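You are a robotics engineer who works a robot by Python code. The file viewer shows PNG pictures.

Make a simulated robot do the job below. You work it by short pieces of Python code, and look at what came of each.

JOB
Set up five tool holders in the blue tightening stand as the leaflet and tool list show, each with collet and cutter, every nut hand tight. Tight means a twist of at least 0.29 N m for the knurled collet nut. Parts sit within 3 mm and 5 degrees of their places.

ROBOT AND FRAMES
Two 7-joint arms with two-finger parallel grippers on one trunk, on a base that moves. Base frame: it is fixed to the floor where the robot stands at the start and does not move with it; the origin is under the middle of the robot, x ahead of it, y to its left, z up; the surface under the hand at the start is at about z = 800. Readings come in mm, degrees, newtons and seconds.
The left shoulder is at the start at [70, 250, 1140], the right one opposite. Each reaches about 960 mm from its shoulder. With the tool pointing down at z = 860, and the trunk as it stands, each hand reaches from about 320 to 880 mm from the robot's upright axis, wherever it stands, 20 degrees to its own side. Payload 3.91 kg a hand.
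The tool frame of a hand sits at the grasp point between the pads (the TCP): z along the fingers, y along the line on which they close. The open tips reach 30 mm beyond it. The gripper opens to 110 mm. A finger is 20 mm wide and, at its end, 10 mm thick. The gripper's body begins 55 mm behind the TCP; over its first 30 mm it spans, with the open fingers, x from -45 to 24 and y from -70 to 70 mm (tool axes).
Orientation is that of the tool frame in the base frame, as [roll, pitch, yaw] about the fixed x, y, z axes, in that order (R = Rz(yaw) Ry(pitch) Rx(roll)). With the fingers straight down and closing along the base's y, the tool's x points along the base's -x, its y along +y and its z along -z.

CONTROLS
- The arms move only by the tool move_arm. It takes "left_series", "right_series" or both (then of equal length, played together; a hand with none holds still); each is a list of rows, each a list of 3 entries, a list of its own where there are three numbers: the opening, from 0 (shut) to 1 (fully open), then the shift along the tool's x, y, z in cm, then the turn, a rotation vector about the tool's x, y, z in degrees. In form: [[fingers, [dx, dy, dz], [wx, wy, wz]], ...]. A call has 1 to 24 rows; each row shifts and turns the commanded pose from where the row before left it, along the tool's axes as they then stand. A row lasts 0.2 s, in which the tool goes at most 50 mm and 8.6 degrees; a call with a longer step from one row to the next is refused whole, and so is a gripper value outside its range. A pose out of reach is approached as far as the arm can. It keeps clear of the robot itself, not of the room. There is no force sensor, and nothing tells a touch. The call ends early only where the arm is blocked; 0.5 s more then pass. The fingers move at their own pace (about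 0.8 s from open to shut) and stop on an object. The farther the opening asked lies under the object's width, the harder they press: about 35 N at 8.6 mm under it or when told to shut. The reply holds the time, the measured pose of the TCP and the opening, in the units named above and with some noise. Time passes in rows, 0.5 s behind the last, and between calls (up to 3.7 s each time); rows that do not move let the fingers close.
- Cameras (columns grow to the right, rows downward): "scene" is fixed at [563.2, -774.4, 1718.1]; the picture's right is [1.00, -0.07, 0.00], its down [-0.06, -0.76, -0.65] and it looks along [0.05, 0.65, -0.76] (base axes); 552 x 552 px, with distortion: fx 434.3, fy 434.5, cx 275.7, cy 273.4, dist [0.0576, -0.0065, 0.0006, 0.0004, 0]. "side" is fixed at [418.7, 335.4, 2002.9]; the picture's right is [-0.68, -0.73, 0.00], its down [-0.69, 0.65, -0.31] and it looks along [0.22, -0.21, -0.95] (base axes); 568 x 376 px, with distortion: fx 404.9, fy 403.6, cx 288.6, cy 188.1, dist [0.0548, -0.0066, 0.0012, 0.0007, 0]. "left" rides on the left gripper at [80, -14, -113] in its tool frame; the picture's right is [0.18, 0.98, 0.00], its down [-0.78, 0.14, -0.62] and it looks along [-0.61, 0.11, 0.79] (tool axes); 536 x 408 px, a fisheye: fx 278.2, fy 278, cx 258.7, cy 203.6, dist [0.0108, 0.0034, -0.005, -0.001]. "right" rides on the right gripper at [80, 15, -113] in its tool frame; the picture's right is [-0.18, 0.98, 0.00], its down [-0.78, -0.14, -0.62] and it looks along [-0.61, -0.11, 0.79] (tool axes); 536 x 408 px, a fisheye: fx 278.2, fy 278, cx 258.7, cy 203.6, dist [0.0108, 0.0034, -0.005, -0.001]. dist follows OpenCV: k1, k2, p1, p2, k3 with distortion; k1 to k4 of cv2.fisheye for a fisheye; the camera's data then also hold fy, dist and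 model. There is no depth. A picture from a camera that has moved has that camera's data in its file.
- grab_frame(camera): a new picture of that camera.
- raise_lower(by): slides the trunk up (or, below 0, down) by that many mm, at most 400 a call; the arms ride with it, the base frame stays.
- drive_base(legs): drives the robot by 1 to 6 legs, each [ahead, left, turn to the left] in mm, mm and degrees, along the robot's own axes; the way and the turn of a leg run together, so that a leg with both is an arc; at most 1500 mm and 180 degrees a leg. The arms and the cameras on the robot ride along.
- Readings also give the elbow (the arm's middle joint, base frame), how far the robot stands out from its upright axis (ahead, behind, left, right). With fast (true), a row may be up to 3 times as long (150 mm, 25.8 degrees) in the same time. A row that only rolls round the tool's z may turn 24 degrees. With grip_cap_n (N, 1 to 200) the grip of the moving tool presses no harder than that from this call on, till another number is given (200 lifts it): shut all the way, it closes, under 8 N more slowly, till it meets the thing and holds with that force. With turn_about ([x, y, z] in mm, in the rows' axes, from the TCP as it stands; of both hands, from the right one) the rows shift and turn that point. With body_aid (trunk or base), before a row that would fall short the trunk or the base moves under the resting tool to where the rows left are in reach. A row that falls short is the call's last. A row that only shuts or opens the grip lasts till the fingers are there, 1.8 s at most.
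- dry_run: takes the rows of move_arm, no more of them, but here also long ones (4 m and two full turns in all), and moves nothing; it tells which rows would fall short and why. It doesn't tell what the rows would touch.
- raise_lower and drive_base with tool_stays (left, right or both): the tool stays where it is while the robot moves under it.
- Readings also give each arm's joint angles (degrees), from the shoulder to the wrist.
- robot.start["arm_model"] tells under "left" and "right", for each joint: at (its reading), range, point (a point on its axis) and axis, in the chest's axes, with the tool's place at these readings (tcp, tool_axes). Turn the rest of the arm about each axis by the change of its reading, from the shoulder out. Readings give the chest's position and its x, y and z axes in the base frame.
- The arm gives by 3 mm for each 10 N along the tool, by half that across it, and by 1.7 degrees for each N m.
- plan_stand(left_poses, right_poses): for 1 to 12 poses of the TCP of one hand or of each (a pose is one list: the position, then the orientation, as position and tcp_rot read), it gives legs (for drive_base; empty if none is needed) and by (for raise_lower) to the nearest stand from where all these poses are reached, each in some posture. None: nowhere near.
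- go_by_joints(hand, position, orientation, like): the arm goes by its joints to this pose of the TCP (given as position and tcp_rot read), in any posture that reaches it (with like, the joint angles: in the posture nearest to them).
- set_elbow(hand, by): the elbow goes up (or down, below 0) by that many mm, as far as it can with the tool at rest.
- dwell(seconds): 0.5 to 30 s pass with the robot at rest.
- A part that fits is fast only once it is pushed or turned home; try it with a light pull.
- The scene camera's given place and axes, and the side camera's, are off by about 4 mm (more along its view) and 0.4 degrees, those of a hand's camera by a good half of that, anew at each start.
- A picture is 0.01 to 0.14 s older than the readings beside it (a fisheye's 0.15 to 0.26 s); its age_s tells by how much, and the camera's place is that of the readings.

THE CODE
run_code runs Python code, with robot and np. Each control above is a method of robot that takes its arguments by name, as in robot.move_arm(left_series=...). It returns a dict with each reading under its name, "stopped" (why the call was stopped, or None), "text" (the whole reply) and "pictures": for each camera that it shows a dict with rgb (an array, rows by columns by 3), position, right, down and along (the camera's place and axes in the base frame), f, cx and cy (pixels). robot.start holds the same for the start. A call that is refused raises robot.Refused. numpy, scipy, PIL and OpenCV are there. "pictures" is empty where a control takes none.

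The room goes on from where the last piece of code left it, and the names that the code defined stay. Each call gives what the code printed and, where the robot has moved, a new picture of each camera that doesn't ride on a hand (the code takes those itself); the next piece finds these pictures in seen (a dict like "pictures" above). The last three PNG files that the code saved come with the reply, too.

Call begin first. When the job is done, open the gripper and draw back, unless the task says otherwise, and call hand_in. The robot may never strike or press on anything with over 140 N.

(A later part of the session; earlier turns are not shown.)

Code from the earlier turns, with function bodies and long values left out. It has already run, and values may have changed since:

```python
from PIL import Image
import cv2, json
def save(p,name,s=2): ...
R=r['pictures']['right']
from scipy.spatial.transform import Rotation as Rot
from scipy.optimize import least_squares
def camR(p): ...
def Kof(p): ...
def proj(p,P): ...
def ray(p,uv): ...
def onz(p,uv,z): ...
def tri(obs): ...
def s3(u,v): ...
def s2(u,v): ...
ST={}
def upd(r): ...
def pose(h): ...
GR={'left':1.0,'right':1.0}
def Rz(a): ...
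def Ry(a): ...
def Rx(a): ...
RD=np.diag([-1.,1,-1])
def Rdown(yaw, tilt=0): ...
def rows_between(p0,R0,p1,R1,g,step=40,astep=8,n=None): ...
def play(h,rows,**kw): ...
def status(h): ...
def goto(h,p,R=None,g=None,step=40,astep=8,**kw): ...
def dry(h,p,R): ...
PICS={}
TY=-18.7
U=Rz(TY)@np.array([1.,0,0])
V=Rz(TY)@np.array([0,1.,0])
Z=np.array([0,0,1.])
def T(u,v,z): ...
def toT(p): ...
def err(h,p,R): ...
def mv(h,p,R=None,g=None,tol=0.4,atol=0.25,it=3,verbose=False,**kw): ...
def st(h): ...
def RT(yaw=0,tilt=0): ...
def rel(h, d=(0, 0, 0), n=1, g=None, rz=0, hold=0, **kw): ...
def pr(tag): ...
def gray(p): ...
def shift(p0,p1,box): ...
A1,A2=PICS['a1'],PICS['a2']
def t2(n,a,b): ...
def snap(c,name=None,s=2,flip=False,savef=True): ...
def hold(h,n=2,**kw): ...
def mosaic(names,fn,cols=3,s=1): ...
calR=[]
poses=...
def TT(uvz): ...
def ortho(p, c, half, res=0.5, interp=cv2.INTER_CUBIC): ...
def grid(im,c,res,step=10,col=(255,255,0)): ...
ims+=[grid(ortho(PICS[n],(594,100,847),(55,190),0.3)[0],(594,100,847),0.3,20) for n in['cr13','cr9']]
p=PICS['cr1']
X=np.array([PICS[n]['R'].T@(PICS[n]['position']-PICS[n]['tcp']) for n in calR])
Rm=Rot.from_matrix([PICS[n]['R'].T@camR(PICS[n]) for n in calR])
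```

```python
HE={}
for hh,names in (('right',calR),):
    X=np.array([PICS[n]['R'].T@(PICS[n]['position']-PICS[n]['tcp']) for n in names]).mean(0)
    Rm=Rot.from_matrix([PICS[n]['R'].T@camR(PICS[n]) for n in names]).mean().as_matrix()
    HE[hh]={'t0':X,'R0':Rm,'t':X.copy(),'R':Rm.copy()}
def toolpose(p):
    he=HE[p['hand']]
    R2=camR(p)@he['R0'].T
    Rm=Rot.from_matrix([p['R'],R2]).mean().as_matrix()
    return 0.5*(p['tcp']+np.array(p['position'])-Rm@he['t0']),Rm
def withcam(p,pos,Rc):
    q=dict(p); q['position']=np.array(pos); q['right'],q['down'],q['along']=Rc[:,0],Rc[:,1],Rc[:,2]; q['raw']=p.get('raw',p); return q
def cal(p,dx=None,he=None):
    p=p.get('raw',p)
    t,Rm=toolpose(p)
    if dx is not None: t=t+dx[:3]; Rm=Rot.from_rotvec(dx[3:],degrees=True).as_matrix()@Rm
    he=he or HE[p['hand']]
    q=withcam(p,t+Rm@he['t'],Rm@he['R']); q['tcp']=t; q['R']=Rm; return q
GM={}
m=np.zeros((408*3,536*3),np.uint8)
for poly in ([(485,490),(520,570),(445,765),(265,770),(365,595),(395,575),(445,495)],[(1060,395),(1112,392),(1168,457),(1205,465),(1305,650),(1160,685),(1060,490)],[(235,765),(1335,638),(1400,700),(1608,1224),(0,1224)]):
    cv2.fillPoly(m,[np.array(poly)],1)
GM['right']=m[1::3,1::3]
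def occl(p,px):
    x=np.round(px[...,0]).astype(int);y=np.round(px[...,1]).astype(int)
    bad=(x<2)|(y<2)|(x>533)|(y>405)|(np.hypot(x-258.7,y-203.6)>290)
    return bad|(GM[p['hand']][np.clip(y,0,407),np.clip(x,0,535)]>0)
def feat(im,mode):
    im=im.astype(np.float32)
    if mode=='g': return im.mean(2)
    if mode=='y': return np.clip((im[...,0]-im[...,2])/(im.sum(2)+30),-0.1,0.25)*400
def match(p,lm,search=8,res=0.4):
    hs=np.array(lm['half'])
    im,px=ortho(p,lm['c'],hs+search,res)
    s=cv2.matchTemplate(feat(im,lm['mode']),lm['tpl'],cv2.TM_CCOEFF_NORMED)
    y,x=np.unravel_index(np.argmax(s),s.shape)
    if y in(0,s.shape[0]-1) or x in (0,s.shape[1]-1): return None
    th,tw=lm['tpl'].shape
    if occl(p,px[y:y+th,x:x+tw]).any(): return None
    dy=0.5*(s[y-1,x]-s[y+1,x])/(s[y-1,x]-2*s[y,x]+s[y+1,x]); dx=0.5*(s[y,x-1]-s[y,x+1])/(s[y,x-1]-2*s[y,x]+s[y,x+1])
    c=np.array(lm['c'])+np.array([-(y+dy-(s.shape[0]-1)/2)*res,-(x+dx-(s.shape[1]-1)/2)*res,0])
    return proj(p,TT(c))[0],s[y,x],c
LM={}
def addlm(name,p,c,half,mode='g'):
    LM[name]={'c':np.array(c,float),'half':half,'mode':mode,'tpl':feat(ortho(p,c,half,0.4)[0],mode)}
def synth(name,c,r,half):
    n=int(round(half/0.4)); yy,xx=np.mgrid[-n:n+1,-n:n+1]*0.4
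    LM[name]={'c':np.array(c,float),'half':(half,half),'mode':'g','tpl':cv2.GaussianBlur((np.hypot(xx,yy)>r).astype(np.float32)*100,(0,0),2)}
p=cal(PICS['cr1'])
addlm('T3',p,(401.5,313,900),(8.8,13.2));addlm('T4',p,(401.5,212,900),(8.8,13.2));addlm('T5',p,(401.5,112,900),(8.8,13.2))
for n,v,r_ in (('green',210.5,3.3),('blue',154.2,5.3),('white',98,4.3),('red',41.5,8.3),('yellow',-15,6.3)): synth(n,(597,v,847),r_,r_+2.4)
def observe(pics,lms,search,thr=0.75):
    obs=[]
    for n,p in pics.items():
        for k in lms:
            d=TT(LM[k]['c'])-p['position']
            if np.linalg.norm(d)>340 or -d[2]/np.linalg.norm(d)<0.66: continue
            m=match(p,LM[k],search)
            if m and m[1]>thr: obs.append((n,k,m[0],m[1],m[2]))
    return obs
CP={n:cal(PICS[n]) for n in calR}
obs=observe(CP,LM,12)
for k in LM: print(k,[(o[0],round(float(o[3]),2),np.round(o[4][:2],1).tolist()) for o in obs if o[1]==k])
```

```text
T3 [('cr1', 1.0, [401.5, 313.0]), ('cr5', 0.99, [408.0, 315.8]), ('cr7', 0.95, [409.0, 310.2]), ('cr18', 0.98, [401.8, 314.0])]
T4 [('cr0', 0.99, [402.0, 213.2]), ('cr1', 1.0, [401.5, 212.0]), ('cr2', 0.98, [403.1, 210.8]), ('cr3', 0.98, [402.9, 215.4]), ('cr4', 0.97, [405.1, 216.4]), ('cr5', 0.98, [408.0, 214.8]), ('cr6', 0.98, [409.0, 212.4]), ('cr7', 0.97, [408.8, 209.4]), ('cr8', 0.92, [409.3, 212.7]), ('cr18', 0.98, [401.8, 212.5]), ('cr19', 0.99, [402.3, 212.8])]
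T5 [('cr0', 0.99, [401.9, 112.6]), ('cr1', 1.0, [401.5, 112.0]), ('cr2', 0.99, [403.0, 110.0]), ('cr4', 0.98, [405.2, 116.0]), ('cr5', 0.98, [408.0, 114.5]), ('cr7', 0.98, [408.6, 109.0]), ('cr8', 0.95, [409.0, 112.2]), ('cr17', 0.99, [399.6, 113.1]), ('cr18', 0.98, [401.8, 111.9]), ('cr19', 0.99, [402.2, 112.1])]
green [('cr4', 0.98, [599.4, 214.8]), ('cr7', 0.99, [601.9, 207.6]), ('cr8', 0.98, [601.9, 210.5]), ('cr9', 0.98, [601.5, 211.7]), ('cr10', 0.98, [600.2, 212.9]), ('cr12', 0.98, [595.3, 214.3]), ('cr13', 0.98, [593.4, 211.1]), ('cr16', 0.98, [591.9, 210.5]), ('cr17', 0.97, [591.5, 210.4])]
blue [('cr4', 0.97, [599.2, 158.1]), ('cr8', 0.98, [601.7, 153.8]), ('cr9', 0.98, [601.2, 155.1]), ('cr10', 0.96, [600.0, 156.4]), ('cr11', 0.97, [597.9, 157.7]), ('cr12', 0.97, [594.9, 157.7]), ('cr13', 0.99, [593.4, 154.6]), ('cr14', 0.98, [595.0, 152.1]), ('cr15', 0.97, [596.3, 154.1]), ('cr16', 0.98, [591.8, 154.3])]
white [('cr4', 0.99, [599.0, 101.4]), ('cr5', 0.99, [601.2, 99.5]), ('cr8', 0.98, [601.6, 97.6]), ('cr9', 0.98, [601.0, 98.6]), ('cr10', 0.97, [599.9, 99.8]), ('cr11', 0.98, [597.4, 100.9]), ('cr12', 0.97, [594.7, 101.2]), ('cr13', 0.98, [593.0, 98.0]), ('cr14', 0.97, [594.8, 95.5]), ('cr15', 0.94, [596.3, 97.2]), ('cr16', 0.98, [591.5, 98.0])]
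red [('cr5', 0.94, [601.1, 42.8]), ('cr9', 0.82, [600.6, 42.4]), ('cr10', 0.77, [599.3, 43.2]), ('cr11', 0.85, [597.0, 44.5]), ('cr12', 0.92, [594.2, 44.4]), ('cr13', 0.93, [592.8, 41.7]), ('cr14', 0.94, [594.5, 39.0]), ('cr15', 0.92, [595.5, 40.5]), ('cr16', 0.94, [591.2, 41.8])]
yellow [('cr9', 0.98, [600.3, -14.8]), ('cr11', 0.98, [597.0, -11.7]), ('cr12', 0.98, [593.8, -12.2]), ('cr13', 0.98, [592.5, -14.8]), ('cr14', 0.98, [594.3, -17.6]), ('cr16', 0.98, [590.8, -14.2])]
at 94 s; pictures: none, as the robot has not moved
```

```python
def BA(obs,hand,fixed=(),sp=0.6,sa=0.08,spx=0.15):
    names=sorted({o[0] for o in obs}); lms=[k for k in LM if any(o[1]==k for o in obs) and k not in fixed]
    he0=HE[hand]
    def unpack(x):
        he={'t':he0['t0']+x[:3],'R':Rot.from_rotvec(x[3:6],degrees=True).as_matrix()@he0['R0']}
        L={k:LM[k]['c'] for k in fixed}
        for i,k in enumerate(lms): L[k]=LM[k]['c']+x[6+3*i:9+3*i]
        o=6+3*len(lms); D={n:x[o+6*i:o+6*i+6] for i,n in enumerate(names)}
        return he,L,D
    base={n:toolpose(PICS[n]) for n in names}
    by={n:[o for o in obs if o[0]==n] for n in names}
    def f(x):
        he,L,D=unpack(x); res=[]
        for n in names:
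            t,Rm=base[n]; Rm=Rot.from_rotvec(D[n][3:],degrees=True).as_matrix()@Rm
            q=withcam(PICS[n],t+D[n][:3]+Rm@he['t'],Rm@he['R'])
            res.append(((proj(q,TT([L[o[1]] for o in by[n]]))-np.array([o[2] for o in by[n]]))/spx).ravel())
        res+=[np.r_[D[n][:3]/sp,D[n][3:]/sa] for n in names]+[x[:3]/3,x[3:6]/0.4]
        return np.concatenate(res)
    s=least_squares(f,np.zeros(6+3*len(lms)+6*len(names)),loss='soft_l1',f_scale=2)
    he,L,D=unpack(s.x); cov=np.linalg.inv(s.jac.T@s.jac)
    print('he',s.x[:6],'sd',np.sqrt(np.diag(cov))[:6],'rms px',np.sqrt(np.mean(s.fun[:2*len(obs)]**2))*spx,'D sd',np.array(list(D.values())).std(0))
    return he,L,D
he,L_,D_=BA(obs,'right')
HE['right'].update(he)
for k in L_: LM[k]['c']=L_[k]; print(k,L_[k])
CP={n:cal(PICS[n],D_.get(n)) for n in calR}
p=CP['cr1']
for k in ('T3','T4','T5'): addlm(k,p,LM[k]['c'],(8.8,13.2))
obs=observe(CP,LM,4,0.9)
he,L_,D_=BA(obs,'right'); HE['right'].update(he)
for k in L_: LM[k]['c']=L_[k]; print(k,L_[k])
for n in calR: print(n,D_.get(n))
CP={n:cal(PICS[n],D_.get(n)) for n in calR}
```

```text
he [-3.72  0.32  6.31  0.11 -0.11  0.04] sd [0.34 0.29 1.43 0.05 0.07 0.1 ] rms px 0.07001519472675206 D sd [0.25 0.41 0.3  0.02 0.01 0.04]
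T3 [405.72 313.17 894.55]
T4 [405.62 212.42 894.74]
T5 [405.52 112.4  894.71]
green [597.83 210.29 842.43]
blue [597.63 154.12 842.41]
white [597.38  97.92 842.46]
red [596.94  41.89 842.75]
yellow [596.73 -14.45 842.43]
he [-3.72  0.26  6.3   0.09 -0.11  0.04] sd [0.34 0.28 1.43 0.05 0.07 0.1 ] rms px 0.061182396567556904 D sd [0.25 0.4  0.3  0.02 0.01 0.04]
T3 [405.73 313.15 894.57]
T4 [405.64 212.46 894.74]
T5 [405.49 112.36 894.7 ]
green [597.83 210.28 842.43]
blue [597.63 154.09 842.49]
white [597.38  97.92 842.52]
red [596.97  41.83 842.73]
yellow [596.73 -14.41 842.49]
cr0 [-0.41 -0.18  0.14 -0.    0.01  0.01]
cr1 [ 0.26  0.34  0.7  -0.01  0.01 -0.03]
cr2 [-0.46 -0.3  -0.28 -0.01  0.01 -0.  ]
cr3 [-0.08 -0.21  0.04 -0.    0.    0.  ]
cr4 [ 0.02 -0.47 -0.49 -0.05  0.02 -0.09]
cr5 [ 0.3   0.21  0.17  0.03  0.01 -0.05]
cr6 [ 0.16  0.11 -0.03  0.   -0.   -0.  ]
cr7 [-0.2   0.59 -0.02  0.01  0.   -0.  ]
cr8 [ 0.03  0.03  0.09 -0.   -0.04  0.05]
cr9 [-0.23 -0.6  -0.19 -0.02  0.01  0.01]
cr10 [ 0.31  0.46  0.01  0.01 -0.01 -0.02]
cr11 [ 0.07  0.47 -0.01 -0.    0.    0.01]
cr12 [ 0.07 -0.69 -0.33  0.   -0.01  0.08]
cr13 [ 0.44 -0.25  0.27 -0.01 -0.02 -0.02]
cr14 [-0.17  0.17 -0.06  0.01  0.01 -0.03]
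cr15 [-0.04  0.44 -0.31  0.01  0.01  0.02]
cr16 [ 0.29 -0.02  0.27 -0.01 -0.01  0.04]
cr17 [ 0.14 -0.05  0.6   0.01  0.    0.04]
cr18 [-0.15 -0.66 -0.36  0.02 -0.01 -0.02]
cr19 [-0.36  0.53 -0.13  0.01  0.01 -0.01]
at 94 s; pictures: none, as the robot has not moved
```

```python
def aim(h,target,R,d,ang=20):
    # tool pose so that target lies at distance d from the camera, ang degrees from tool z toward -x
    dirn=R@np.array([-np.sin(np.radians(ang)),0,np.cos(np.radians(ang))])
    cam=np.array(target)-dirn*d
    return cam-R@HE[h]['t']
def Rt3(yaw,tilt,roll): return Rz(TY+yaw)@Rx(roll)@Ry(-tilt)@RD
tg=T(405,200,895)
for i,(yw,tl,rl,d,an) in enumerate([(0,30,0,215,12),(0,20,25,215,15),(0,0,35,220,15),(0,-20,20,220,15),(0,-25,0,210,10),(0,-10,-25,220,15),(0,10,-30,220,15),(0,35,0,230,12)]):
    Rr=Rt3(yw,tl,rl); P=aim('right',tg,Rr,d,an)
    low=min((P+Rr@np.array([x,y,z]))[2] for x,y,z in[(10,65,30),(-10,65,30),(10,-65,30),(-10,-65,30),(110,0,-100),(0,80,-55),(0,-80,-55)])
    tx=dry('right',P,Rr); print(i,toT(P),low,tx[:150])
    if low<925 or 'every' not in tx: continue
    goto('right',P,Rr); hold('right',2)
    snap('right',f'ct{i}',savef=False); calR.append(f'ct{i}')
goto('right',T(480,-20,1020),RT(0))
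mosaic([n for n in calR if n[:2]=='ct'],'m.png',4,0.6)
```

```text
0 [ 380.97  185.38 1000.26] 969.2825069795535 every row is in reach
1 [390.23 143.8  980.92] 924.8020511191089 right hand would fall short: row 5, 7, 9 (row 5: joint 4 at its end (1 is at the shoulder); short by 5.0 mm and 2.0 degrees; the last pose is in reach
2 [424.58 127.58 972.93] 911.0734119991371 every row is in reach
3 [459.44 154.68 976.75] 924.8170534336764 every row is in reach
4 [483.43 185.38 968.41] 936.9976115915437 every row is in reach
5 [442.59 229.17 992.15] 936.3306619203416 every row is in reach
6 [405.99 240.92 995.13] 935.5397129937944 every row is in reach
7 [ 360.92  185.38 1008.  ] 977.6882829459928 right hand would fall short: row 12 (row 12: joint 4 at its end (1 is at the shoulder); short by 9.0 mm and 3.0 degrees; the last pose is in reach wit
at 105 s; pictures: scene, side, m.png
```

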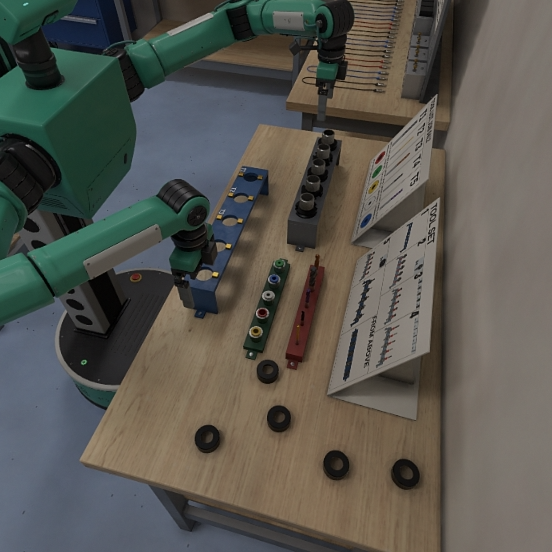

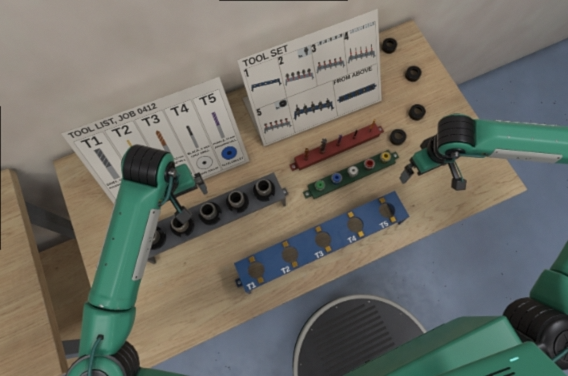

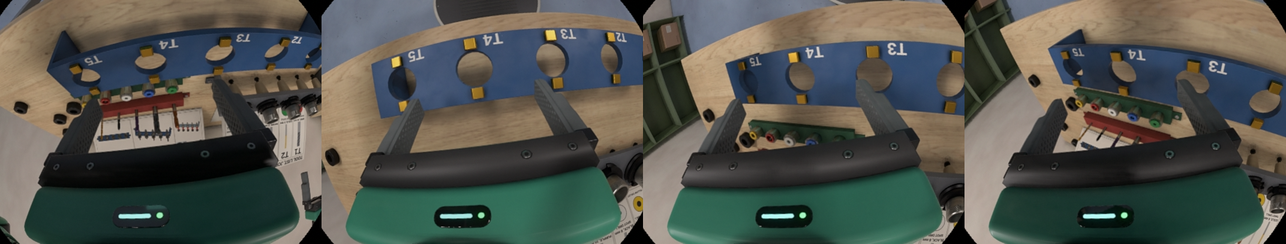

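```python
calL=[]
goto('left',T(470,400,1050),RT(0))
poses=[(450,440,970,0,0),(436,384,950,0,0),(436,284,960,0,0),(436,200,970,0,0),(436,300,960,45,0),(436,330,960,90,0),(430,330,960,135,0),(420,330,960,180,0),(420,430,970,180,0),(420,430,970,225,0),(420,430,970,135,0),(430,430,970,45,0)]
for i,(u,v,z,yw,tl) in enumerate(poses):
    r=goto('left',T(u,v,z),RT(yw,tl)); hold('left',2)
    e,a=err('left',T(u,v,z),RT(yw,tl))
    print(i,e,a,ST['left_joint angles'])
    if np.linalg.norm(e)>15: print(r['text']); break
    snap('left',f'cl{i}',savef=False); calL.append(f'cl{i}')
tg=T(405,360,895)
HE['left']={'t':np.array([80,-14,-113.])}
for i,(yw,tl,rl,d,an) in enumerate([(0,28,0,220,12),(0,0,-30,235,15),(0,-25,0,215,10),(0,-10,25,225,15),(0,10,30,225,15)]):
    Rr=Rt3(yw,tl,rl); P=aim('left',tg,Rr,d,an)
    low=min((P+Rr@np.array([x,y,z]))[2] for x,y,z in[(10,65,30),(-10,65,30),(10,-65,30),(-10,-65,30),(110,0,-100),(0,80,-55),(0,-80,-55)])
    tx=dry('left',P,Rr); print(i,toT(P),low,tx[:150])
    if low<925 or 'every' not in tx: continue
    goto('left',P,Rr); hold('left',2)
    snap('left',f'clt{i}',savef=False); calL.append(f'clt{i}')
goto('left',T(480,400,1020),RT(0))
mosaic(calL,'m.png',4,0.7)
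```

```text
0 [-0.03  1.99 -1.5 ] [ 0.  -0.1 -0. ] [96.1, 47.3, -92.7, 124.2, -85.7, 89.0, -103.7]
1 [-0.38 -2.62  0.  ] [ 0.1 -0.   0.1] [93.6, 39.8, -93.4, 124.5, -88.5, 87.4, -95.9]
2 [1.26 1.4  2.6 ] [ 0.1 -0.   0.1] [93.7, 23.5, -92.4, 116.9, -87.6, 87.6, -87.2]
3 [-3.99 -0.98 -3.6 ] [-0.4 -0.  -0.2] [95.8, 11.4, -91.4, 107.3, -84.8, 88.3, -84.4]
4 [3.07 1.44 2.9 ] [ 0.07  0.07 -0.  ] [95.4, 26.0, -93.3, 118.8, -86.5, 86.7, -42.7]
5 [ 1.48 -0.99 -1.6 ] [-0.1 -0.3 -0.3] [98.0, 30.8, -94.9, 120.7, -84.4, 85.9, -0.7]
6 [0.41 0.05 0.6 ] [0.42 0.14 0.3 ] [98.4, 30.8, -95.9, 122.0, -85.0, 84.4, 44.8]
7 [-0.58  0.88 -1.2 ] [-0.4 -0.  -0.2] [100.7, 30.3, -97.5, 123.0, -83.4, 83.6, 91.6]
8 [ 0.36  0.17 -2.8 ] [0.3 0.1 0.3] [101.4, 47.4, -97.8, 129.0, -83.8, 85.4, 80.2]
9 [-0.42 -2.21  2.9 ] [-0.14 -0.28 -0.2 ] [101.9, 47.0, -100.0, 128.9, -84.4, 84.2, 125.9]
10 [1.9  1.53 1.8 ] [-0.14  0.28  0.2 ] [101.2, 46.8, -97.9, 129.1, -84.2, 85.4, 36.1]
11 [-1.94  0.01  1.  ] [ 0.   -0.14 -0.3 ] [97.8, 46.8, -94.8, 126.9, -85.3, 87.5, -55.2]
0 [ 387.27  374.   1001.31] 970.131281102361 every row is in reach
1 [424.18 429.12 986.72] 928.2396986372102 every row is in reach
2 [485.39 374.   966.45] 935.0363955492458 every row is in reach
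3 [444.55 330.86 990.61] 934.7925960628734 every row is in reach
4 [408.32 318.86 994.26] 934.6659138782453 every row is in reach
at 146 s; pictures: scene, side, m.png
```

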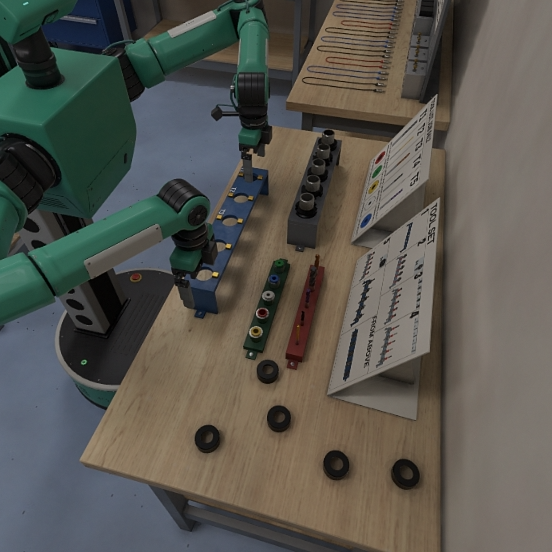

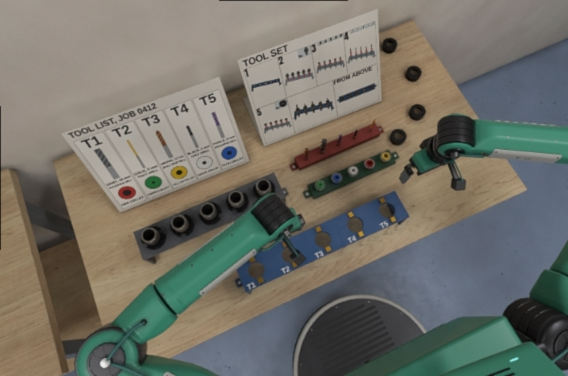

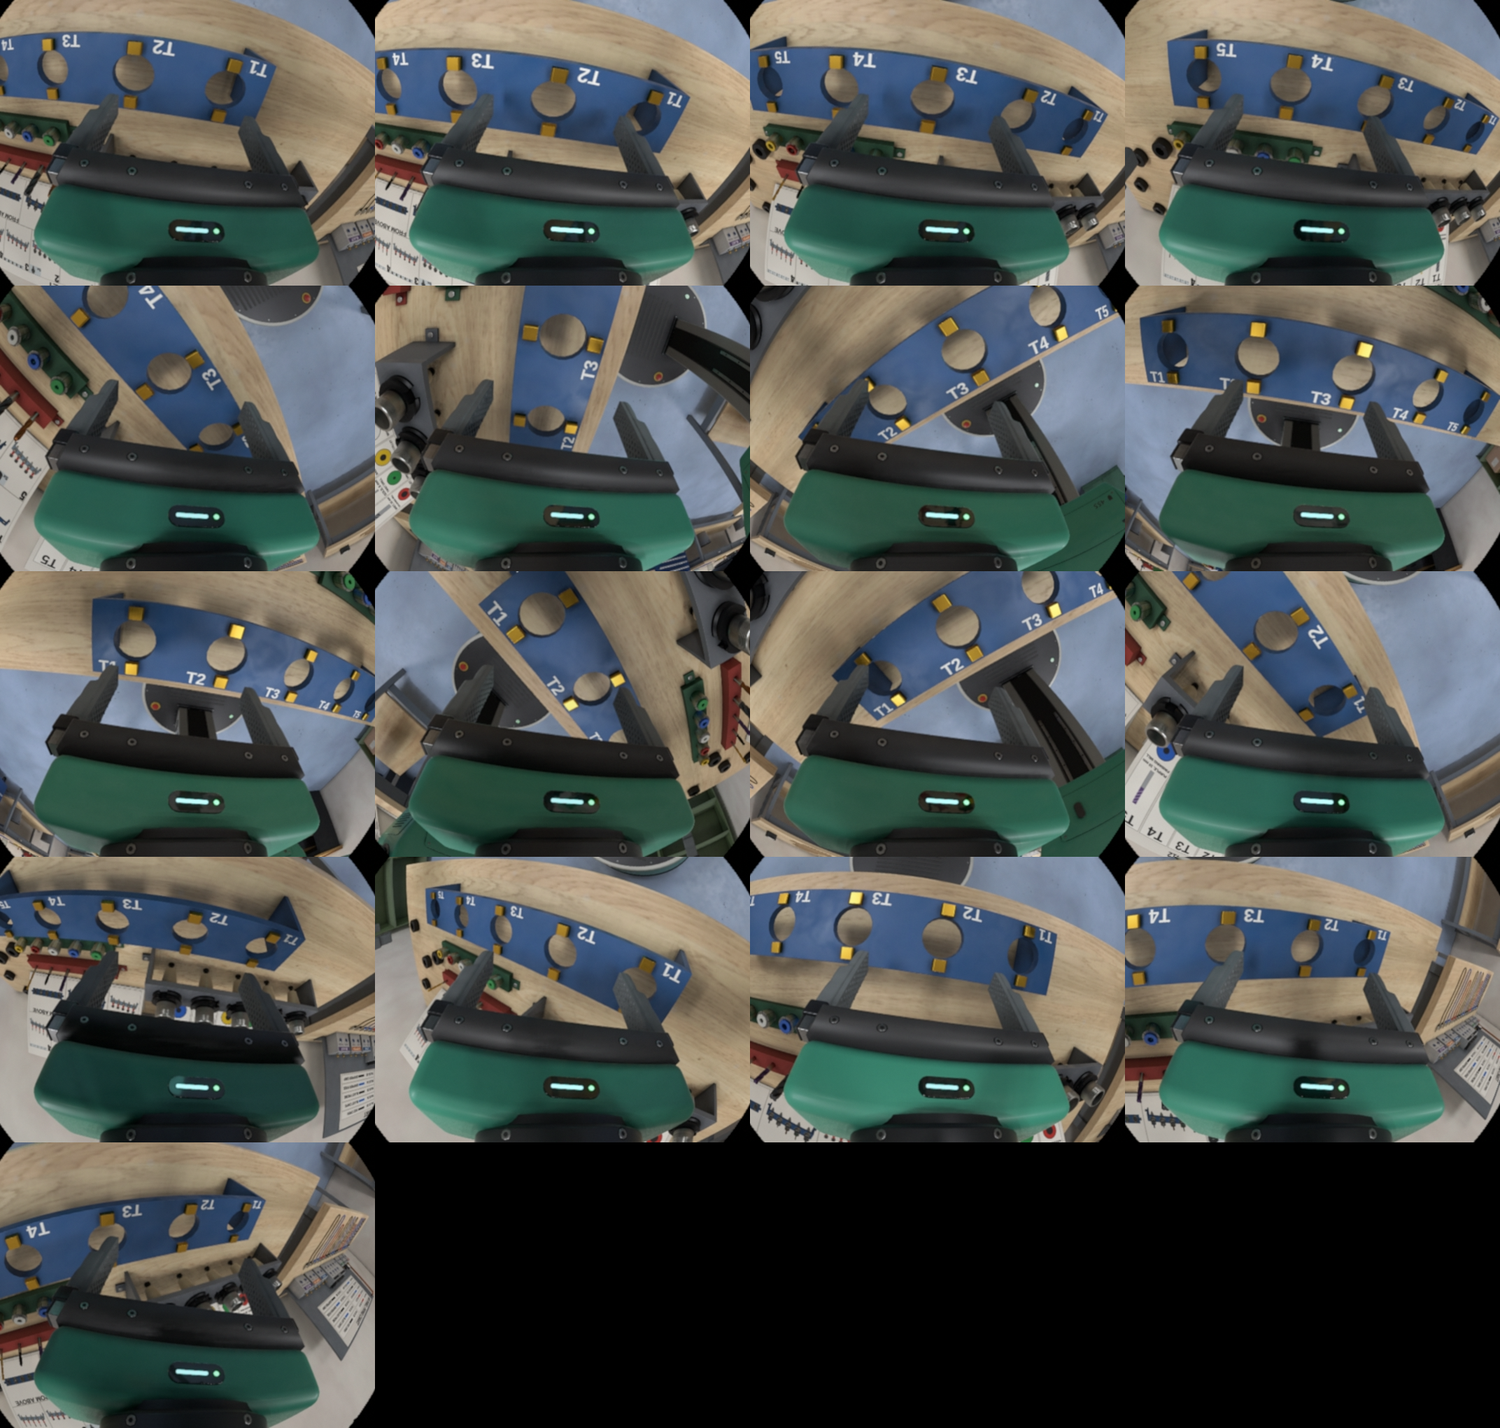

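```python
CP.update({n:cal(PICS[n]) for n in calR if n not in CP})
obs=observe({n:CP[n] for n in calR},LM,6,0.9)
he,L_,D_=BA(obs,'right'); HE['right'].update(he)
for k in L_: LM[k]['c']=L_[k]; print(k,L_[k])
CP.update({n:cal(PICS[n],D_.get(n)) for n in calR})
obsR=obs
X=np.array([PICS[n]['R'].T@(PICS[n]['position']-PICS[n]['tcp']) for n in calL]).mean(0)
Rm=Rot.from_matrix([PICS[n]['R'].T@camR(PICS[n]) for n in calL]).mean().as_matrix()
HE['left']={'t0':X,'R0':Rm,'t':X.copy(),'R':Rm.copy()}
m=np.zeros((408*2,536*2),np.uint8)
for poly in ([(310,264),(342,268),(338,340),(290,440),(190,415),(255,305),(280,298)],[(695,328),(725,332),(755,380),(775,390),(835,505),(715,495),(678,380)],[(150,405),(860,500),(1072,816),(0,816)]):
    cv2.fillPoly(m,[np.array(poly)],1)
GM['left']=m[::2,::2]
CP.update({n:cal(PICS[n]) for n in calL})
lab=['T3','T4','T5']
obs=observe({n:CP[n] for n in calL},lab,12,0.9); print(len(obs))
he,L_,D_=BA(obs,'left',fixed=lab); HE['left'].update(he)
CP.update({n:cal(PICS[n],D_.get(n)) for n in calL})
c3=LM['T3']['c']
addlm('T2',CP['cl1'],c3+[0.1,100,0],(8.8,13.2)); addlm('T1',CP['cl0'],c3+[0.2,200,0],(8.8,13.2))
lab=['T1','T2','T3','T4','T5']
obs=observe({n:CP[n] for n in calL},lab,5,0.9); print(len(obs))
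he,L_,D_=BA(obs,'left'); HE['left'].update(he)
for k in L_: print(k,L_[k])
CP.update({n:cal(PICS[n],D_.get(n)) for n in calL}); obsL=obs; LL=L_
def draw(p,lines,box=None,s=3,col=(255,0,0)):
    im=cv2.resize(np.asarray(p['rgb']).astype(np.uint8),None,fx=s,fy=s,interpolation=cv2.INTER_CUBIC)
    for ln in lines:
        ln=np.array(ln,float)
        if len(ln)<12 and len(ln)>1: ln=np.vstack([np.linspace(ln[i],ln[i+1],10) for i in range(len(ln)-1)])
        px=(proj(p,ln)+.5)*s-.5
        cv2.polylines(im,[np.round(px*16).astype(np.int32)],False,col,1,cv2.LINE_AA,4)
    if box is not None: im=im[int(box[1]*s):int(box[3]*s),int(box[0]*s):int(box[2]*s)]
    return im
def fingers(p,w=None):
    w=(p['w'] if w is None else w)/2
    return [p['tcp']+np.array([(10,s*w,-40),(10,s*w,30),(-10,s*w,30),(-10,s*w,-40)])@p['R'].T for s in(1,-1)]
mosaic([draw(CP[n],fingers(CP[n]),(80,110,450,280),4) for n in('cr9','cl9')],'m.png',1)
```

```text
he [-3.84  0.21  5.26  0.08 -0.1  -0.02] sd [0.31 0.27 0.72 0.05 0.06 0.09] rms px 0.057491603514938615 D sd [0.28 0.49 0.34 0.02 0.01 0.03]
T3 [405.71 312.72 895.88]
T4 [405.69 212.22 895.91]
T5 [405.64 112.24 895.87]
green [597.72 210.27 843.65]
blue [597.58 154.13 843.71]
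white [597.38  97.99 843.73]
red [597.03  41.95 843.93]
yellow [596.84 -14.24 843.69]
24
he [ 1.72 -1.63 -5.37 -0.14 -0.07 -0.13] sd [0.56 0.38 0.31 0.09 0.15 0.05] rms px 0.03268290544025823 D sd [0.27 0.49 0.39 0.02 0.01 0.02]
43
he [ 1.5  -1.37 -3.94 -0.15  0.01 -0.08] sd [0.45 0.34 0.8  0.07 0.11 0.12] rms px 0.024186491835857735 D sd [0.29 0.4  0.3  0.01 0.01 0.02]
T3 [405.12 313.04 894.71]
T4 [405.06 212.84 894.81]
T5 [404.93 113.22 894.98]
T2 [405.29 412.81 894.63]
T1 [405.74 512.58 894.36]
at 146 s; pictures: m.png
```

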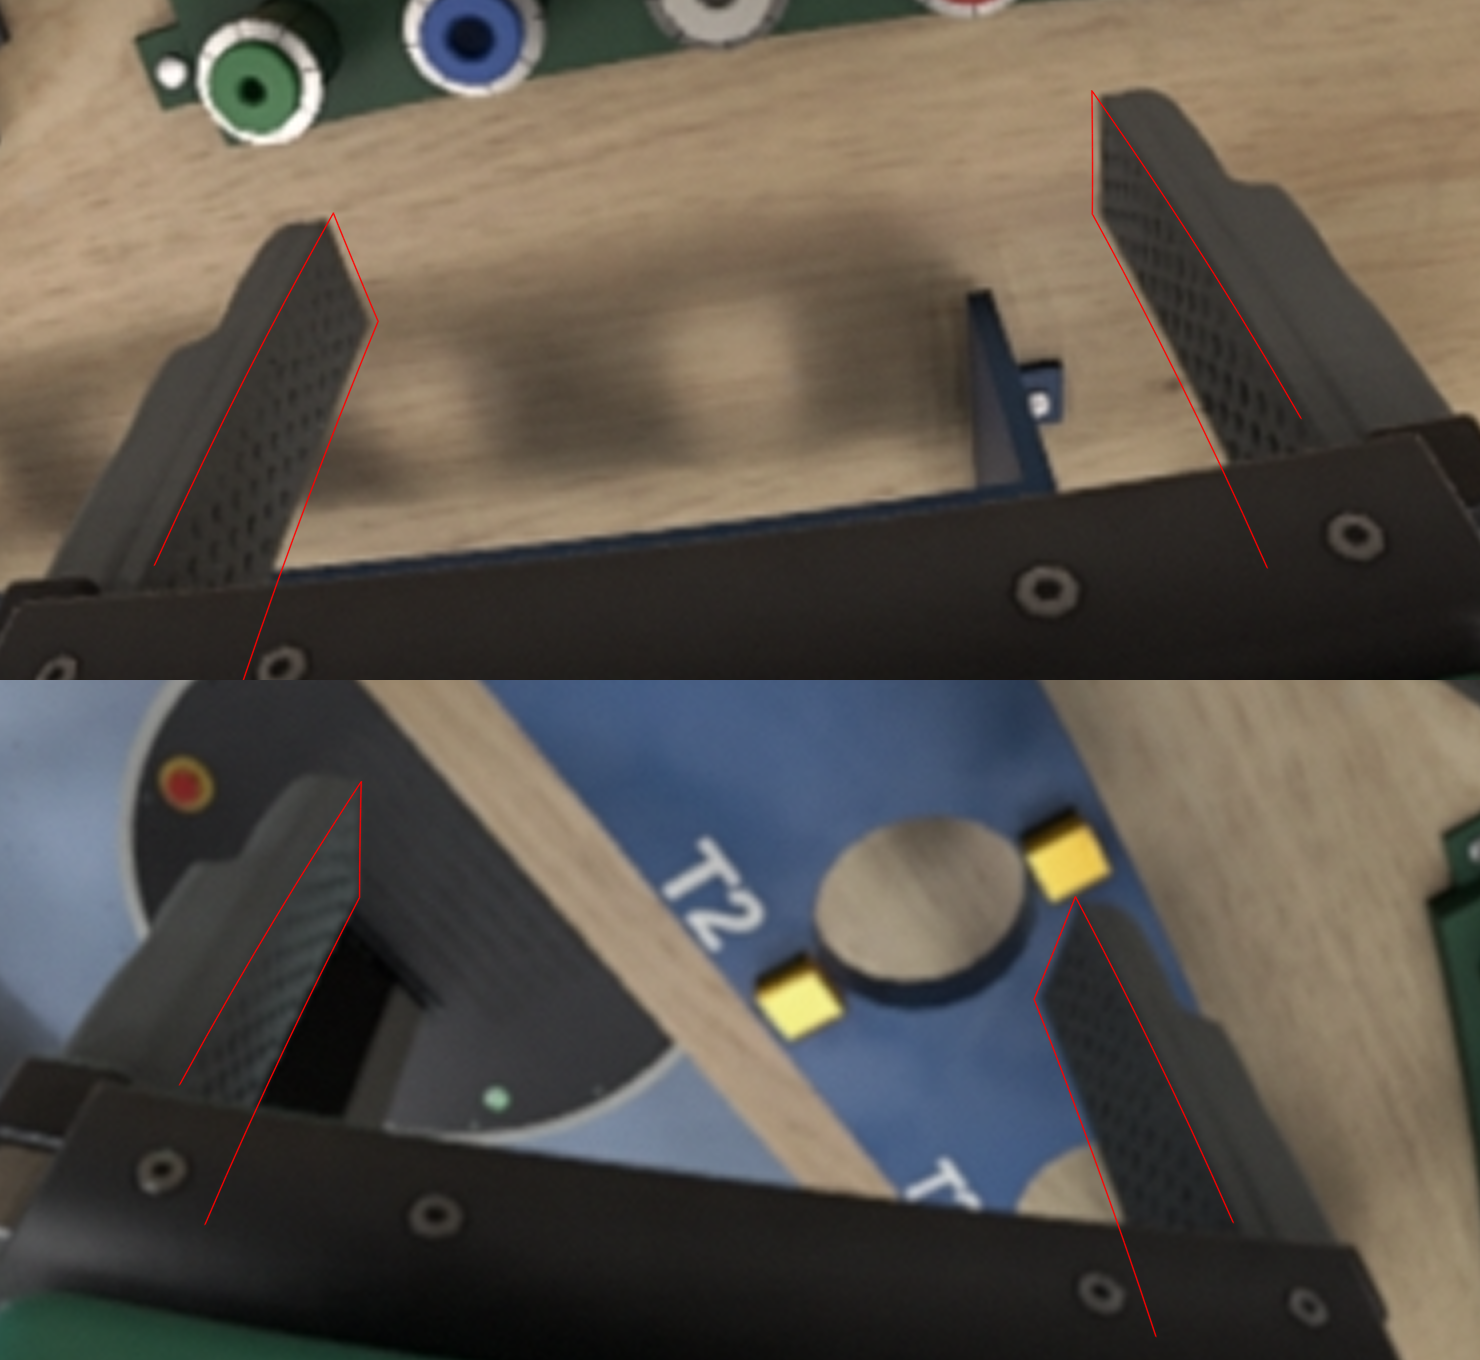

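```python
for k in('T1','T2'): LM[k]['c']=LL[k]
hn=[]
for i,(u,v,z,yw,tl) in enumerate([(600,400,1010,0,0),(690,390,1000,0,0),(690,470,1000,0,0),(690,550,1000,0,0),(690,630,1000,0,0),(690,700,1000,0,0),(620,660,1000,0,0),(620,540,1000,0,0),(560,450,990,0,25)]):
    tx=dry('left',T(u,v,z),RT(yw,tl))
    if 'every' not in tx: print(i,tx); continue
    r=goto('left',T(u,v,z),RT(yw,tl)); hold('left',2); st('left')
    snap('left',f'h{i}',savef=False); hn.append(f'h{i}'); CP[f'h{i}']=cal(PICS[f'h{i}'])
mosaic([np.asarray(PICS[n]['rgb'])[:250] for n in hn],'m.png',3,1.1)
```

```text
left uvz [ 600.15  401.51 1011.  ] rv [ 0.1 -0.1 -0.1] w 110.0 q [ 104.8   32.6 -100.8   94.3  -78.1   86.4 -120.2] t 147.8
left uvz [ 692.07  390.08 1001.9 ] rv [-0.   0.1  0.2] w 110.0 q [ 101.5   23.3 -101.    72.8  -78.2   87.  -131.9] t 149.3
left uvz [691.71 467.55 999.2 ] rv [0.  0.  0.2] w 110.0 q [ 101.3   31.5 -101.    75.6  -79.5   87.4 -137.1] t 150.6
left uvz [687.98 550.64 998.4 ] rv [ 0.   0.2 -0.2] w 110.0 q [ 102.1   39.2 -102.2   76.1  -80.    87.8 -144.8] t 152.2
left uvz [ 691.65  630.54 1002.7 ] rv [ 0.   0.2 -0.2] w 110.0 q [ 102.4   44.6 -103.    72.7  -80.4   88.5 -153.6] t 153.7
left uvz [ 688.26  701.39 1000.5 ] rv [-0.1 -0.3  0.3] w 110.0 q [ 101.9   49.3 -102.5   69.3  -81.6   89.1 -160.9] t 155.9
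left uvz [623.31 659.66 997.3 ] rv [-0.1 -0.1 -0.2] w 110.0 q [ 104.4   55.7 -103.5   87.6  -82.    88.6 -149.6] t 157.2
left uvz [618.35 541.43 998.8 ] rv [0.1 0.  0.3] w 110.0 q [ 105.    46.3 -103.3   92.8  -80.    87.1 -135. ] t 158.9
left uvz [557.91 448.97 988.4 ] rv [ -0.07 -24.9   -0.3 ] w 110.0 q [ 105.8   46.8 -104.7  119.8 -106.7   74.6 -104.4] t 161.3
at 161 s; pictures: scene, side, m.png
```

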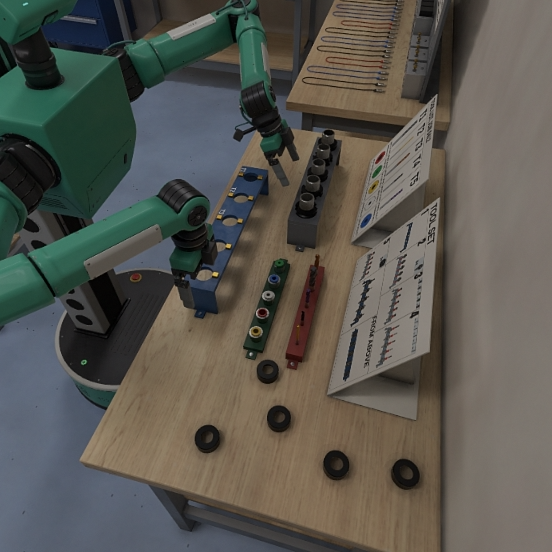

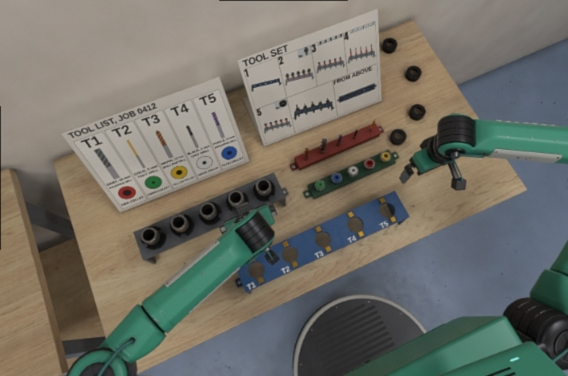

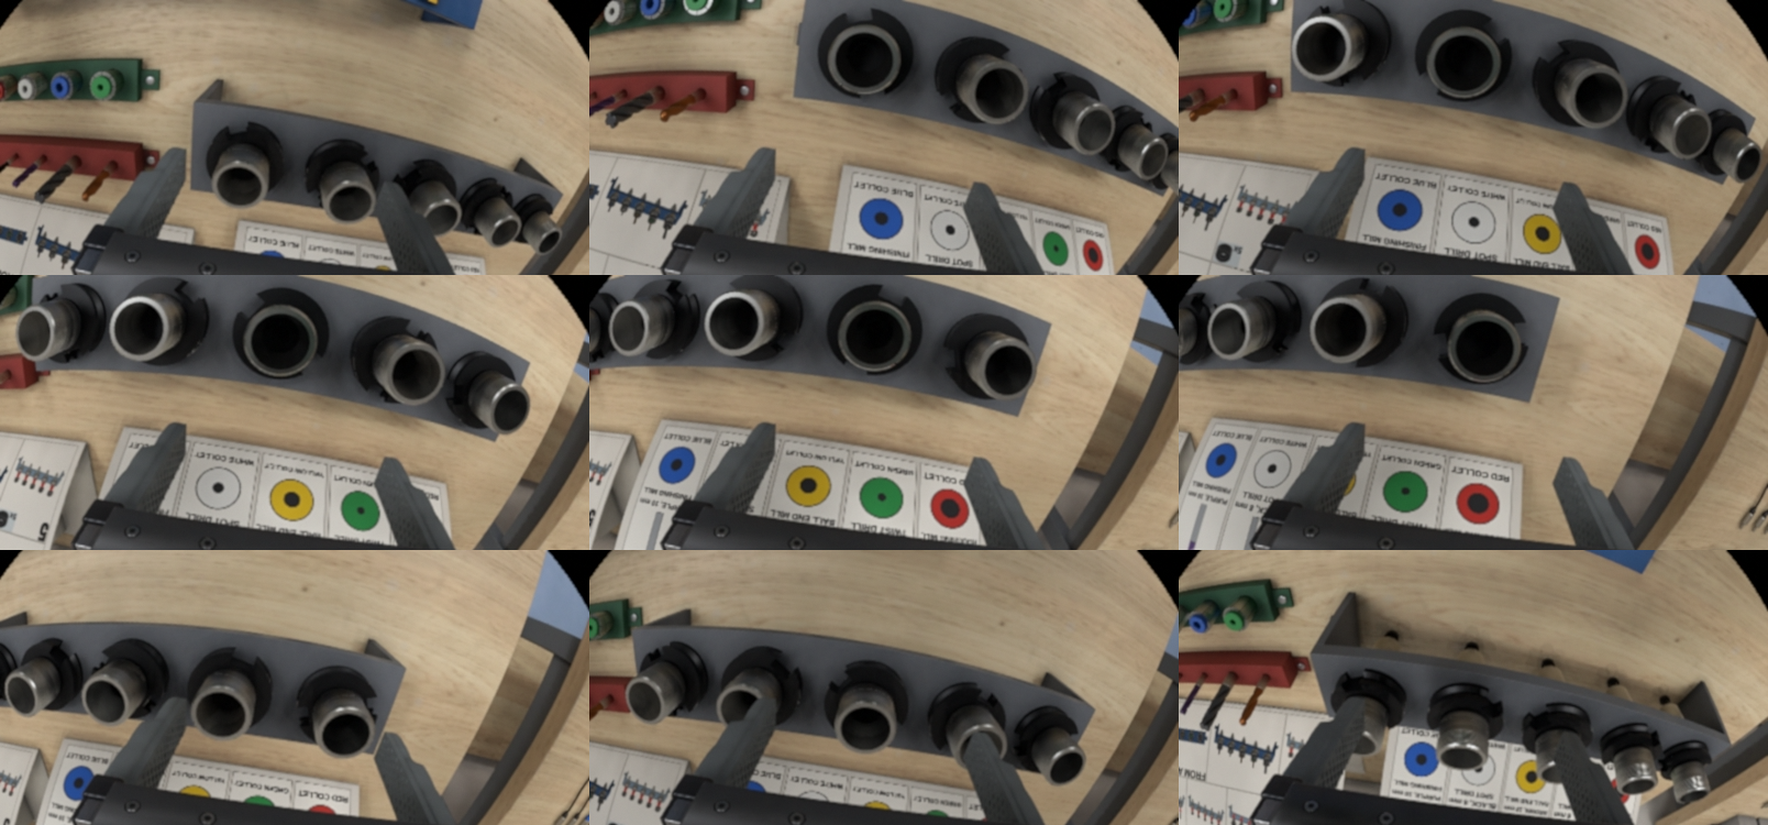

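```python
def ring(name,c,r0,r1,half,mode='g'):
    n=int(round(half/0.4)); yy,xx=np.mgrid[-n:n+1,-n:n+1]*0.4; rr=np.hypot(xx,yy)
    LM[name]={'c':np.array(c,float),'half':(half,half),'mode':mode,'tpl':cv2.GaussianBlur(((rr>r0)&(rr<r1)).astype(np.float32)*100,(0,0),1.5)}
def boost(im,g=0.55,k=1.5): return np.clip(255*(im/255.)**g*k-30,0,255).astype(np.uint8)
hv=[376,457,538,619,700]
ims=[]
for z in (944,):
  for n,v in zip(['h1','h2','h3','h4','h5'],hv):
    c=(633,v,z); ims.append(grid(boost(ortho(CP[n],c,40,0.25)[0]),c,0.25))
  for n,v in zip(['h0','h0','h7','h6','h6'],hv):
    c=(633,v,z); ims.append(grid(boost(ortho(CP[n],c,40,0.25)[0]),c,0.25))
mosaic(ims,'m.png',5)
```

```text
at 161 s; pictures: m.png
```

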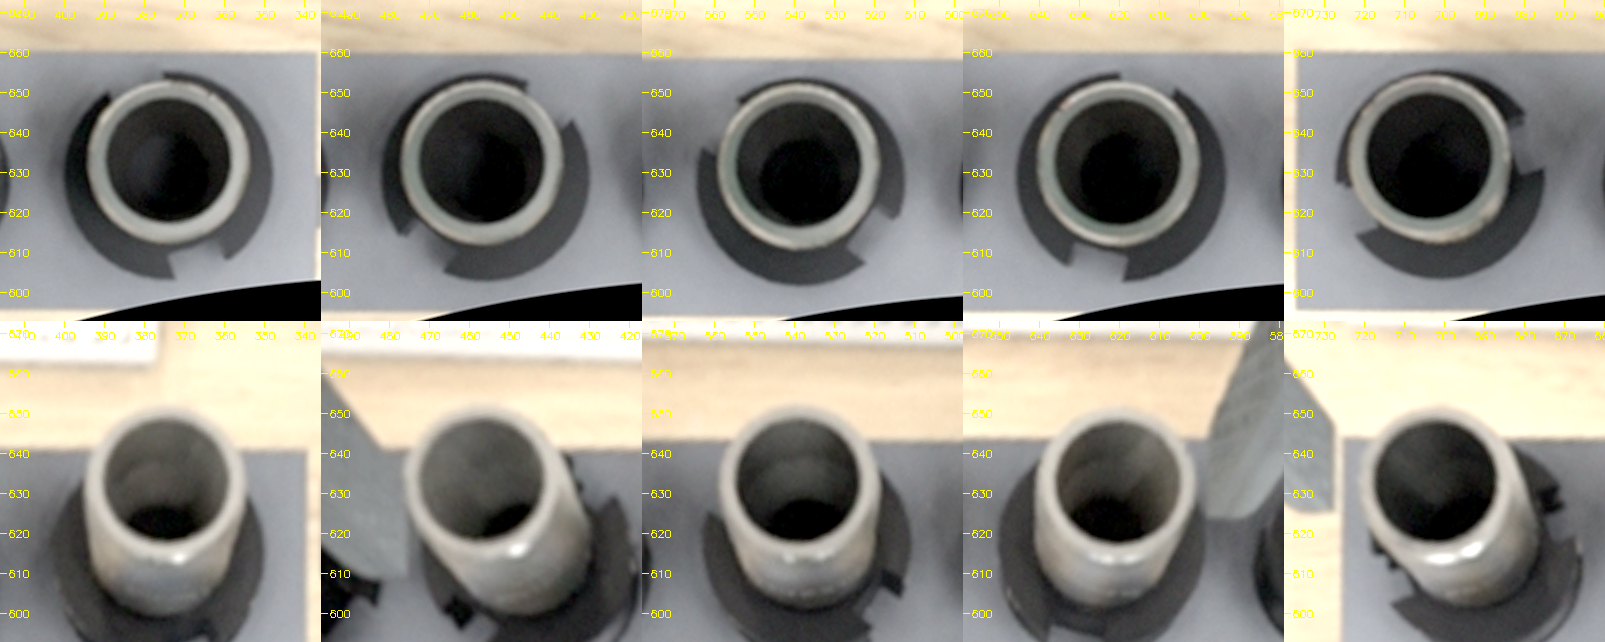

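```python
from scipy.ndimage import map_coordinates, gaussian_filter1d
def sample(p,uvz):
    px=proj(p,TT(uvz.reshape(-1,3))); im=np.asarray(p['rgb']).astype(np.float32)
    out=np.stack([map_coordinates(im[...,k],[px[:,1],px[:,0]],order=3,mode='nearest') for k in range(3)],-1)
    return out.reshape(uvz.shape[:-1]+(3,)),px.reshape(uvz.shape[:-1]+(2,))
def fitcirc(p,c,r,pol=0,srch=3,ang=(0,360),fixr=False,n=72,wt=None,mask=True,it=2,ret=False):
    # pol>0: brighter outside, <0 darker outside, 0: colour change
    c=np.array(c,float); r=float(r)
    for k in range(it):
        th=np.radians(np.linspace(ang[0],ang[1],n,endpoint=False)); rr=r+np.arange(-srch-1,srch+1.01,0.1)
        P=np.stack([c[0]+np.cos(th)[:,None]*rr,c[1]+np.sin(th)[:,None]*rr,np.full((n,len(rr)),c[2])],-1)
        I,px=sample(p,P); G=gaussian_filter1d(I,3,axis=1,order=1)
        g=np.linalg.norm(G,axis=2) if pol==0 else pol*(G@(np.ones(3)/3 if wt is None else np.array(wt)))
        j=np.argmax(g[:,10:-10],1)+10; ok=(j>10)&(j<len(rr)-11)
        if mask: ok&=~occl(p,px[np.arange(n),j])
        w=g[np.arange(n),j]
        if ok.sum()<8: return None
        ok&=w>0.25*np.median(w[ok])
        E=P[np.arange(n),j][ok,:2]
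        f=lambda x:np.hypot(*(E-x[:2]).T)-(r if fixr else x[2])
        s=least_squares(f,np.r_[c[:2],r],loss='cauchy',f_scale=0.25)
        c[:2]=s.x[:2]
        if not fixr: r=s.x[2]
        srch=min(srch,1.5)
    out=(c,r,float(np.median(np.abs(s.fun))),int((np.abs(s.fun)<0.5).sum()))
    return out+(E,) if ret else out
HC=[]
for v in (374.5,456.5,539,620,703):
    ob=[]
    for n in hn:
        p=CP[n]; d=T(633,v,944)-p['position']
        if -d[2]/np.linalg.norm(d)<0.75: continue
        f=fitcirc(p,(633.3,v,944),15.6,1)
        if f and f[3]>50: ob.append((p,proj(p,TT(f[0]))[0])); print('  ',n,f)
    X,e=tri(ob); HC.append(toT(X)); print(toT(X),np.round(e,2))
print('holes')
for k,names in (('T5',['cr0','cr19','cr1','cr7','cr6']),('T4',['cr0','cr1','cr2','cr3','cr4','cr5','cr6','cl3']),('T3',['cr1','cr18','cr5','cl2','cl5','cl6']),('T2',['cl0','cl1','cl7','cl8','cl10']),('T1',['cl0','cl8','cl9'])):
    for n in names:
        p=CP[n]; zz=895.9 if n[1]=='r' else 894.7
        c=(438.5,LM[k]['c'][1]-28,zz); dd=toT(p['position'])-c; a0=np.degrees(np.arctan2(dd[1],dd[0]))
        print(k,n,fitcirc(p,c,22.6,0,2.5))
```

```text
h0 (array([633.2 , 374.55, 944.  ]), np.float64(15.73165656170296), 0.09924342815816356, 72)
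   h1 (array([633.02, 373.96, 944.  ]), np.float64(15.753148701250328), 0.0037276254427176525, 72)
   h2 (array([632.5 , 374.56, 944.  ]), np.float64(15.776099318048209), 0.00527700299421241, 72)
[632.85 374.36 944.13] [0.4  0.71 0.68]
   h0 (array([633.45, 456.97, 944.  ]), np.float64(15.708776645466488), 0.09409621444535965, 72)
   h1 (array([633.24, 455.96, 944.  ]), np.float64(15.746019508986882), 0.09667681297084751, 72)
   h2 (array([632.73, 456.89, 944.  ]), np.float64(15.827028291463368), 0.01005407153337945, 72)
   h3 (array([631.68, 456.67, 944.  ]), np.float64(15.761053154512346), 0.00938458911476392, 72)
[632.7  456.58 944.11] [0.76 1.2  0.53 1.59]
   h2 (array([633.01, 539.31, 944.  ]), np.float64(15.820825551194527), 0.008900993789530354, 72)
   h3 (array([631.96, 538.96, 944.  ]), np.float64(15.835798779232013), 0.046048665062102145, 72)
   h4 (array([632.4, 537.9, 944. ]), np.float64(15.796231875842107), 0.010436302671947395, 72)
   h5 (array([633.71, 538.82, 944.  ]), np.float64(15.765419106102732), 0.08844716836334765, 72)
   h6 (array([632.51, 538.55, 944.  ]), np.float64(15.655282519621815), 0.0059452234868411225, 72)
   h7 (array([633.2 , 539.15, 944.  ]), np.float64(15.709181758217944), 0.011307971056941923, 72)
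[632.63 538.89 944.62] [0.46 1.23 1.1  1.37 0.55 0.4 ]
   h3 (array([632.21, 621.26, 944.  ]), np.float64(15.816093425843105), 0.09050617836017683, 72)
   h4 (array([632.64, 620.44, 944.  ]), np.float64(15.879057241688342), 0.039016435720664155, 72)
   h5 (array([633.9 , 621.32, 944.  ]), np.float64(15.836792885415866), 0.01015442195206262, 72)
   h6 (array([632.74, 620.35, 944.  ]), np.float64(15.679516323143806), 0.09331999443192007, 72)
[632.86 620.83 944.07] [1.1  0.73 1.75 0.71]
   h4 (array([632.89, 703.05, 944.  ]), np.float64(15.803940124681134), 0.013322445131255023, 72)
   h5 (array([634.12, 703.95, 944.  ]), np.float64(15.87002976175279), 0.026246062294108086, 72)
   h6 (array([632.99, 702.24, 944.  ]), np.float64(15.567362509799807), 0.0908048199067295, 72)
[633.81 703.59 942.38] [1.06 1.22 1.08]
holes
T5 cr0 (array([437.05,  83.58, 895.9 ]), np.float64(22.57309747648839), 0.11555960500755802, 60)
T5 cr19 (array([437.12,  83.44, 895.9 ]), np.float64(22.549727393829297), 0.13792725052090304, 57)
T5 cr1 (array([436.93,  83.92, 895.9 ]), np.float64(22.453230519623084), 0.20232287592760478, 48)
T5 cr7 (array([437.56,  83.28, 895.9 ]), np.float64(22.68438244587641), 0.14905966049773056, 43)
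T5 cr6 (array([437.67,  83.72, 895.9 ]), np.float64(22.627256407844207), 0.14903914362248827, 55)
T4 cr0 (array([437.5 , 183.46, 895.9 ]), np.float64(22.531250379457518), 0.09530431015318896, 55)
T4 cr1 (array([437.56, 183.56, 895.9 ]), np.float64(22.46659619007291), 0.16388159459893004, 52)
T4 cr2 (array([437.67, 183.42, 895.9 ]), np.float64(22.537756899931786), 0.10900105211236166, 55)
T4 cr3 (array([437.47, 183.63, 895.9 ]), np.float64(22.606750998699006), 0.1282830392181289, 57)
T4 cr4 (array([437.7 , 183.71, 895.9 ]), np.float64(22.588769458190804), 0.14821692923757723, 56)
T4 cr5 (array([437.69, 183.58, 895.9 ]), np.float64(22.64563349072083), 0.13873781690090503, 55)
T4 cr6 (array([437.79, 183.51, 895.9 ]), np.float64(22.63143373796418), 0.12749995463781616, 50)
T4 cl3 (array([436.78, 184.1 , 894.7 ]), np.float64(22.40812190715063), 0.14181561367244555, 50)
T3 cr1 (array([437.88, 283.29, 895.9 ]), np.float64(22.660464439565136), 0.1354283935024032, 59)
T3 cr18 (array([437.87, 283.59, 895.9 ]), np.float64(22.487309052397297), 0.1544070899249128, 54)
T3 cr5 (array([438.04, 283.4 , 895.9 ]), np.float64(22.699868553437973), 0.15487266351200546, 60)
T3 cl2 (array([437.08, 283.88, 894.7 ]), np.float64(22.460034370965275), 0.13527883480243474, 50)
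T3 cl5 (array([437.36, 284.08, 894.7 ]), np.float64(22.4022680709769), 0.14307691842663672, 46)
T3 cl6 (array([437.21, 283.94, 894.7 ]), np.float64(22.442516456115207), 0.1488177565756299, 52)
T2 cl0 (array([437.52, 383.96, 894.7 ]), np.float64(22.399460506321105), 0.15691024058987502, 52)
T2 cl1 (array([437.41, 383.78, 894.7 ]), np.float64(22.455393927203236), 0.14177258902645562, 48)
T2 cl7 (array([437.68, 383.65, 894.7 ]), np.float64(22.628892190070616), 0.22865651612778315, 50)
T2 cl8 (array([437.78, 384.02, 894.7 ]), np.float64(22.562863775715808), 0.16345559459866976, 51)
T2 cl10 (array([440.01, 383.77, 894.7 ]), np.float64(21.085674084924413), 0.16536724022662241, 61)
T1 cl0 (array([437.71, 483.66, 894.7 ]), np.float64(22.43548882581112), 0.12934549088413405, 53)
T1 cl8 (array([438.1 , 483.55, 894.7 ]), np.float64(22.61958497777398), 0.1372100601292665, 55)
T1 cl9 (array([439.74, 484.71, 894.7 ]), np.float64(21.343606653564056), 0.11174828753150834, 66)
at 161 s; pictures: none, as the robot has not moved
```

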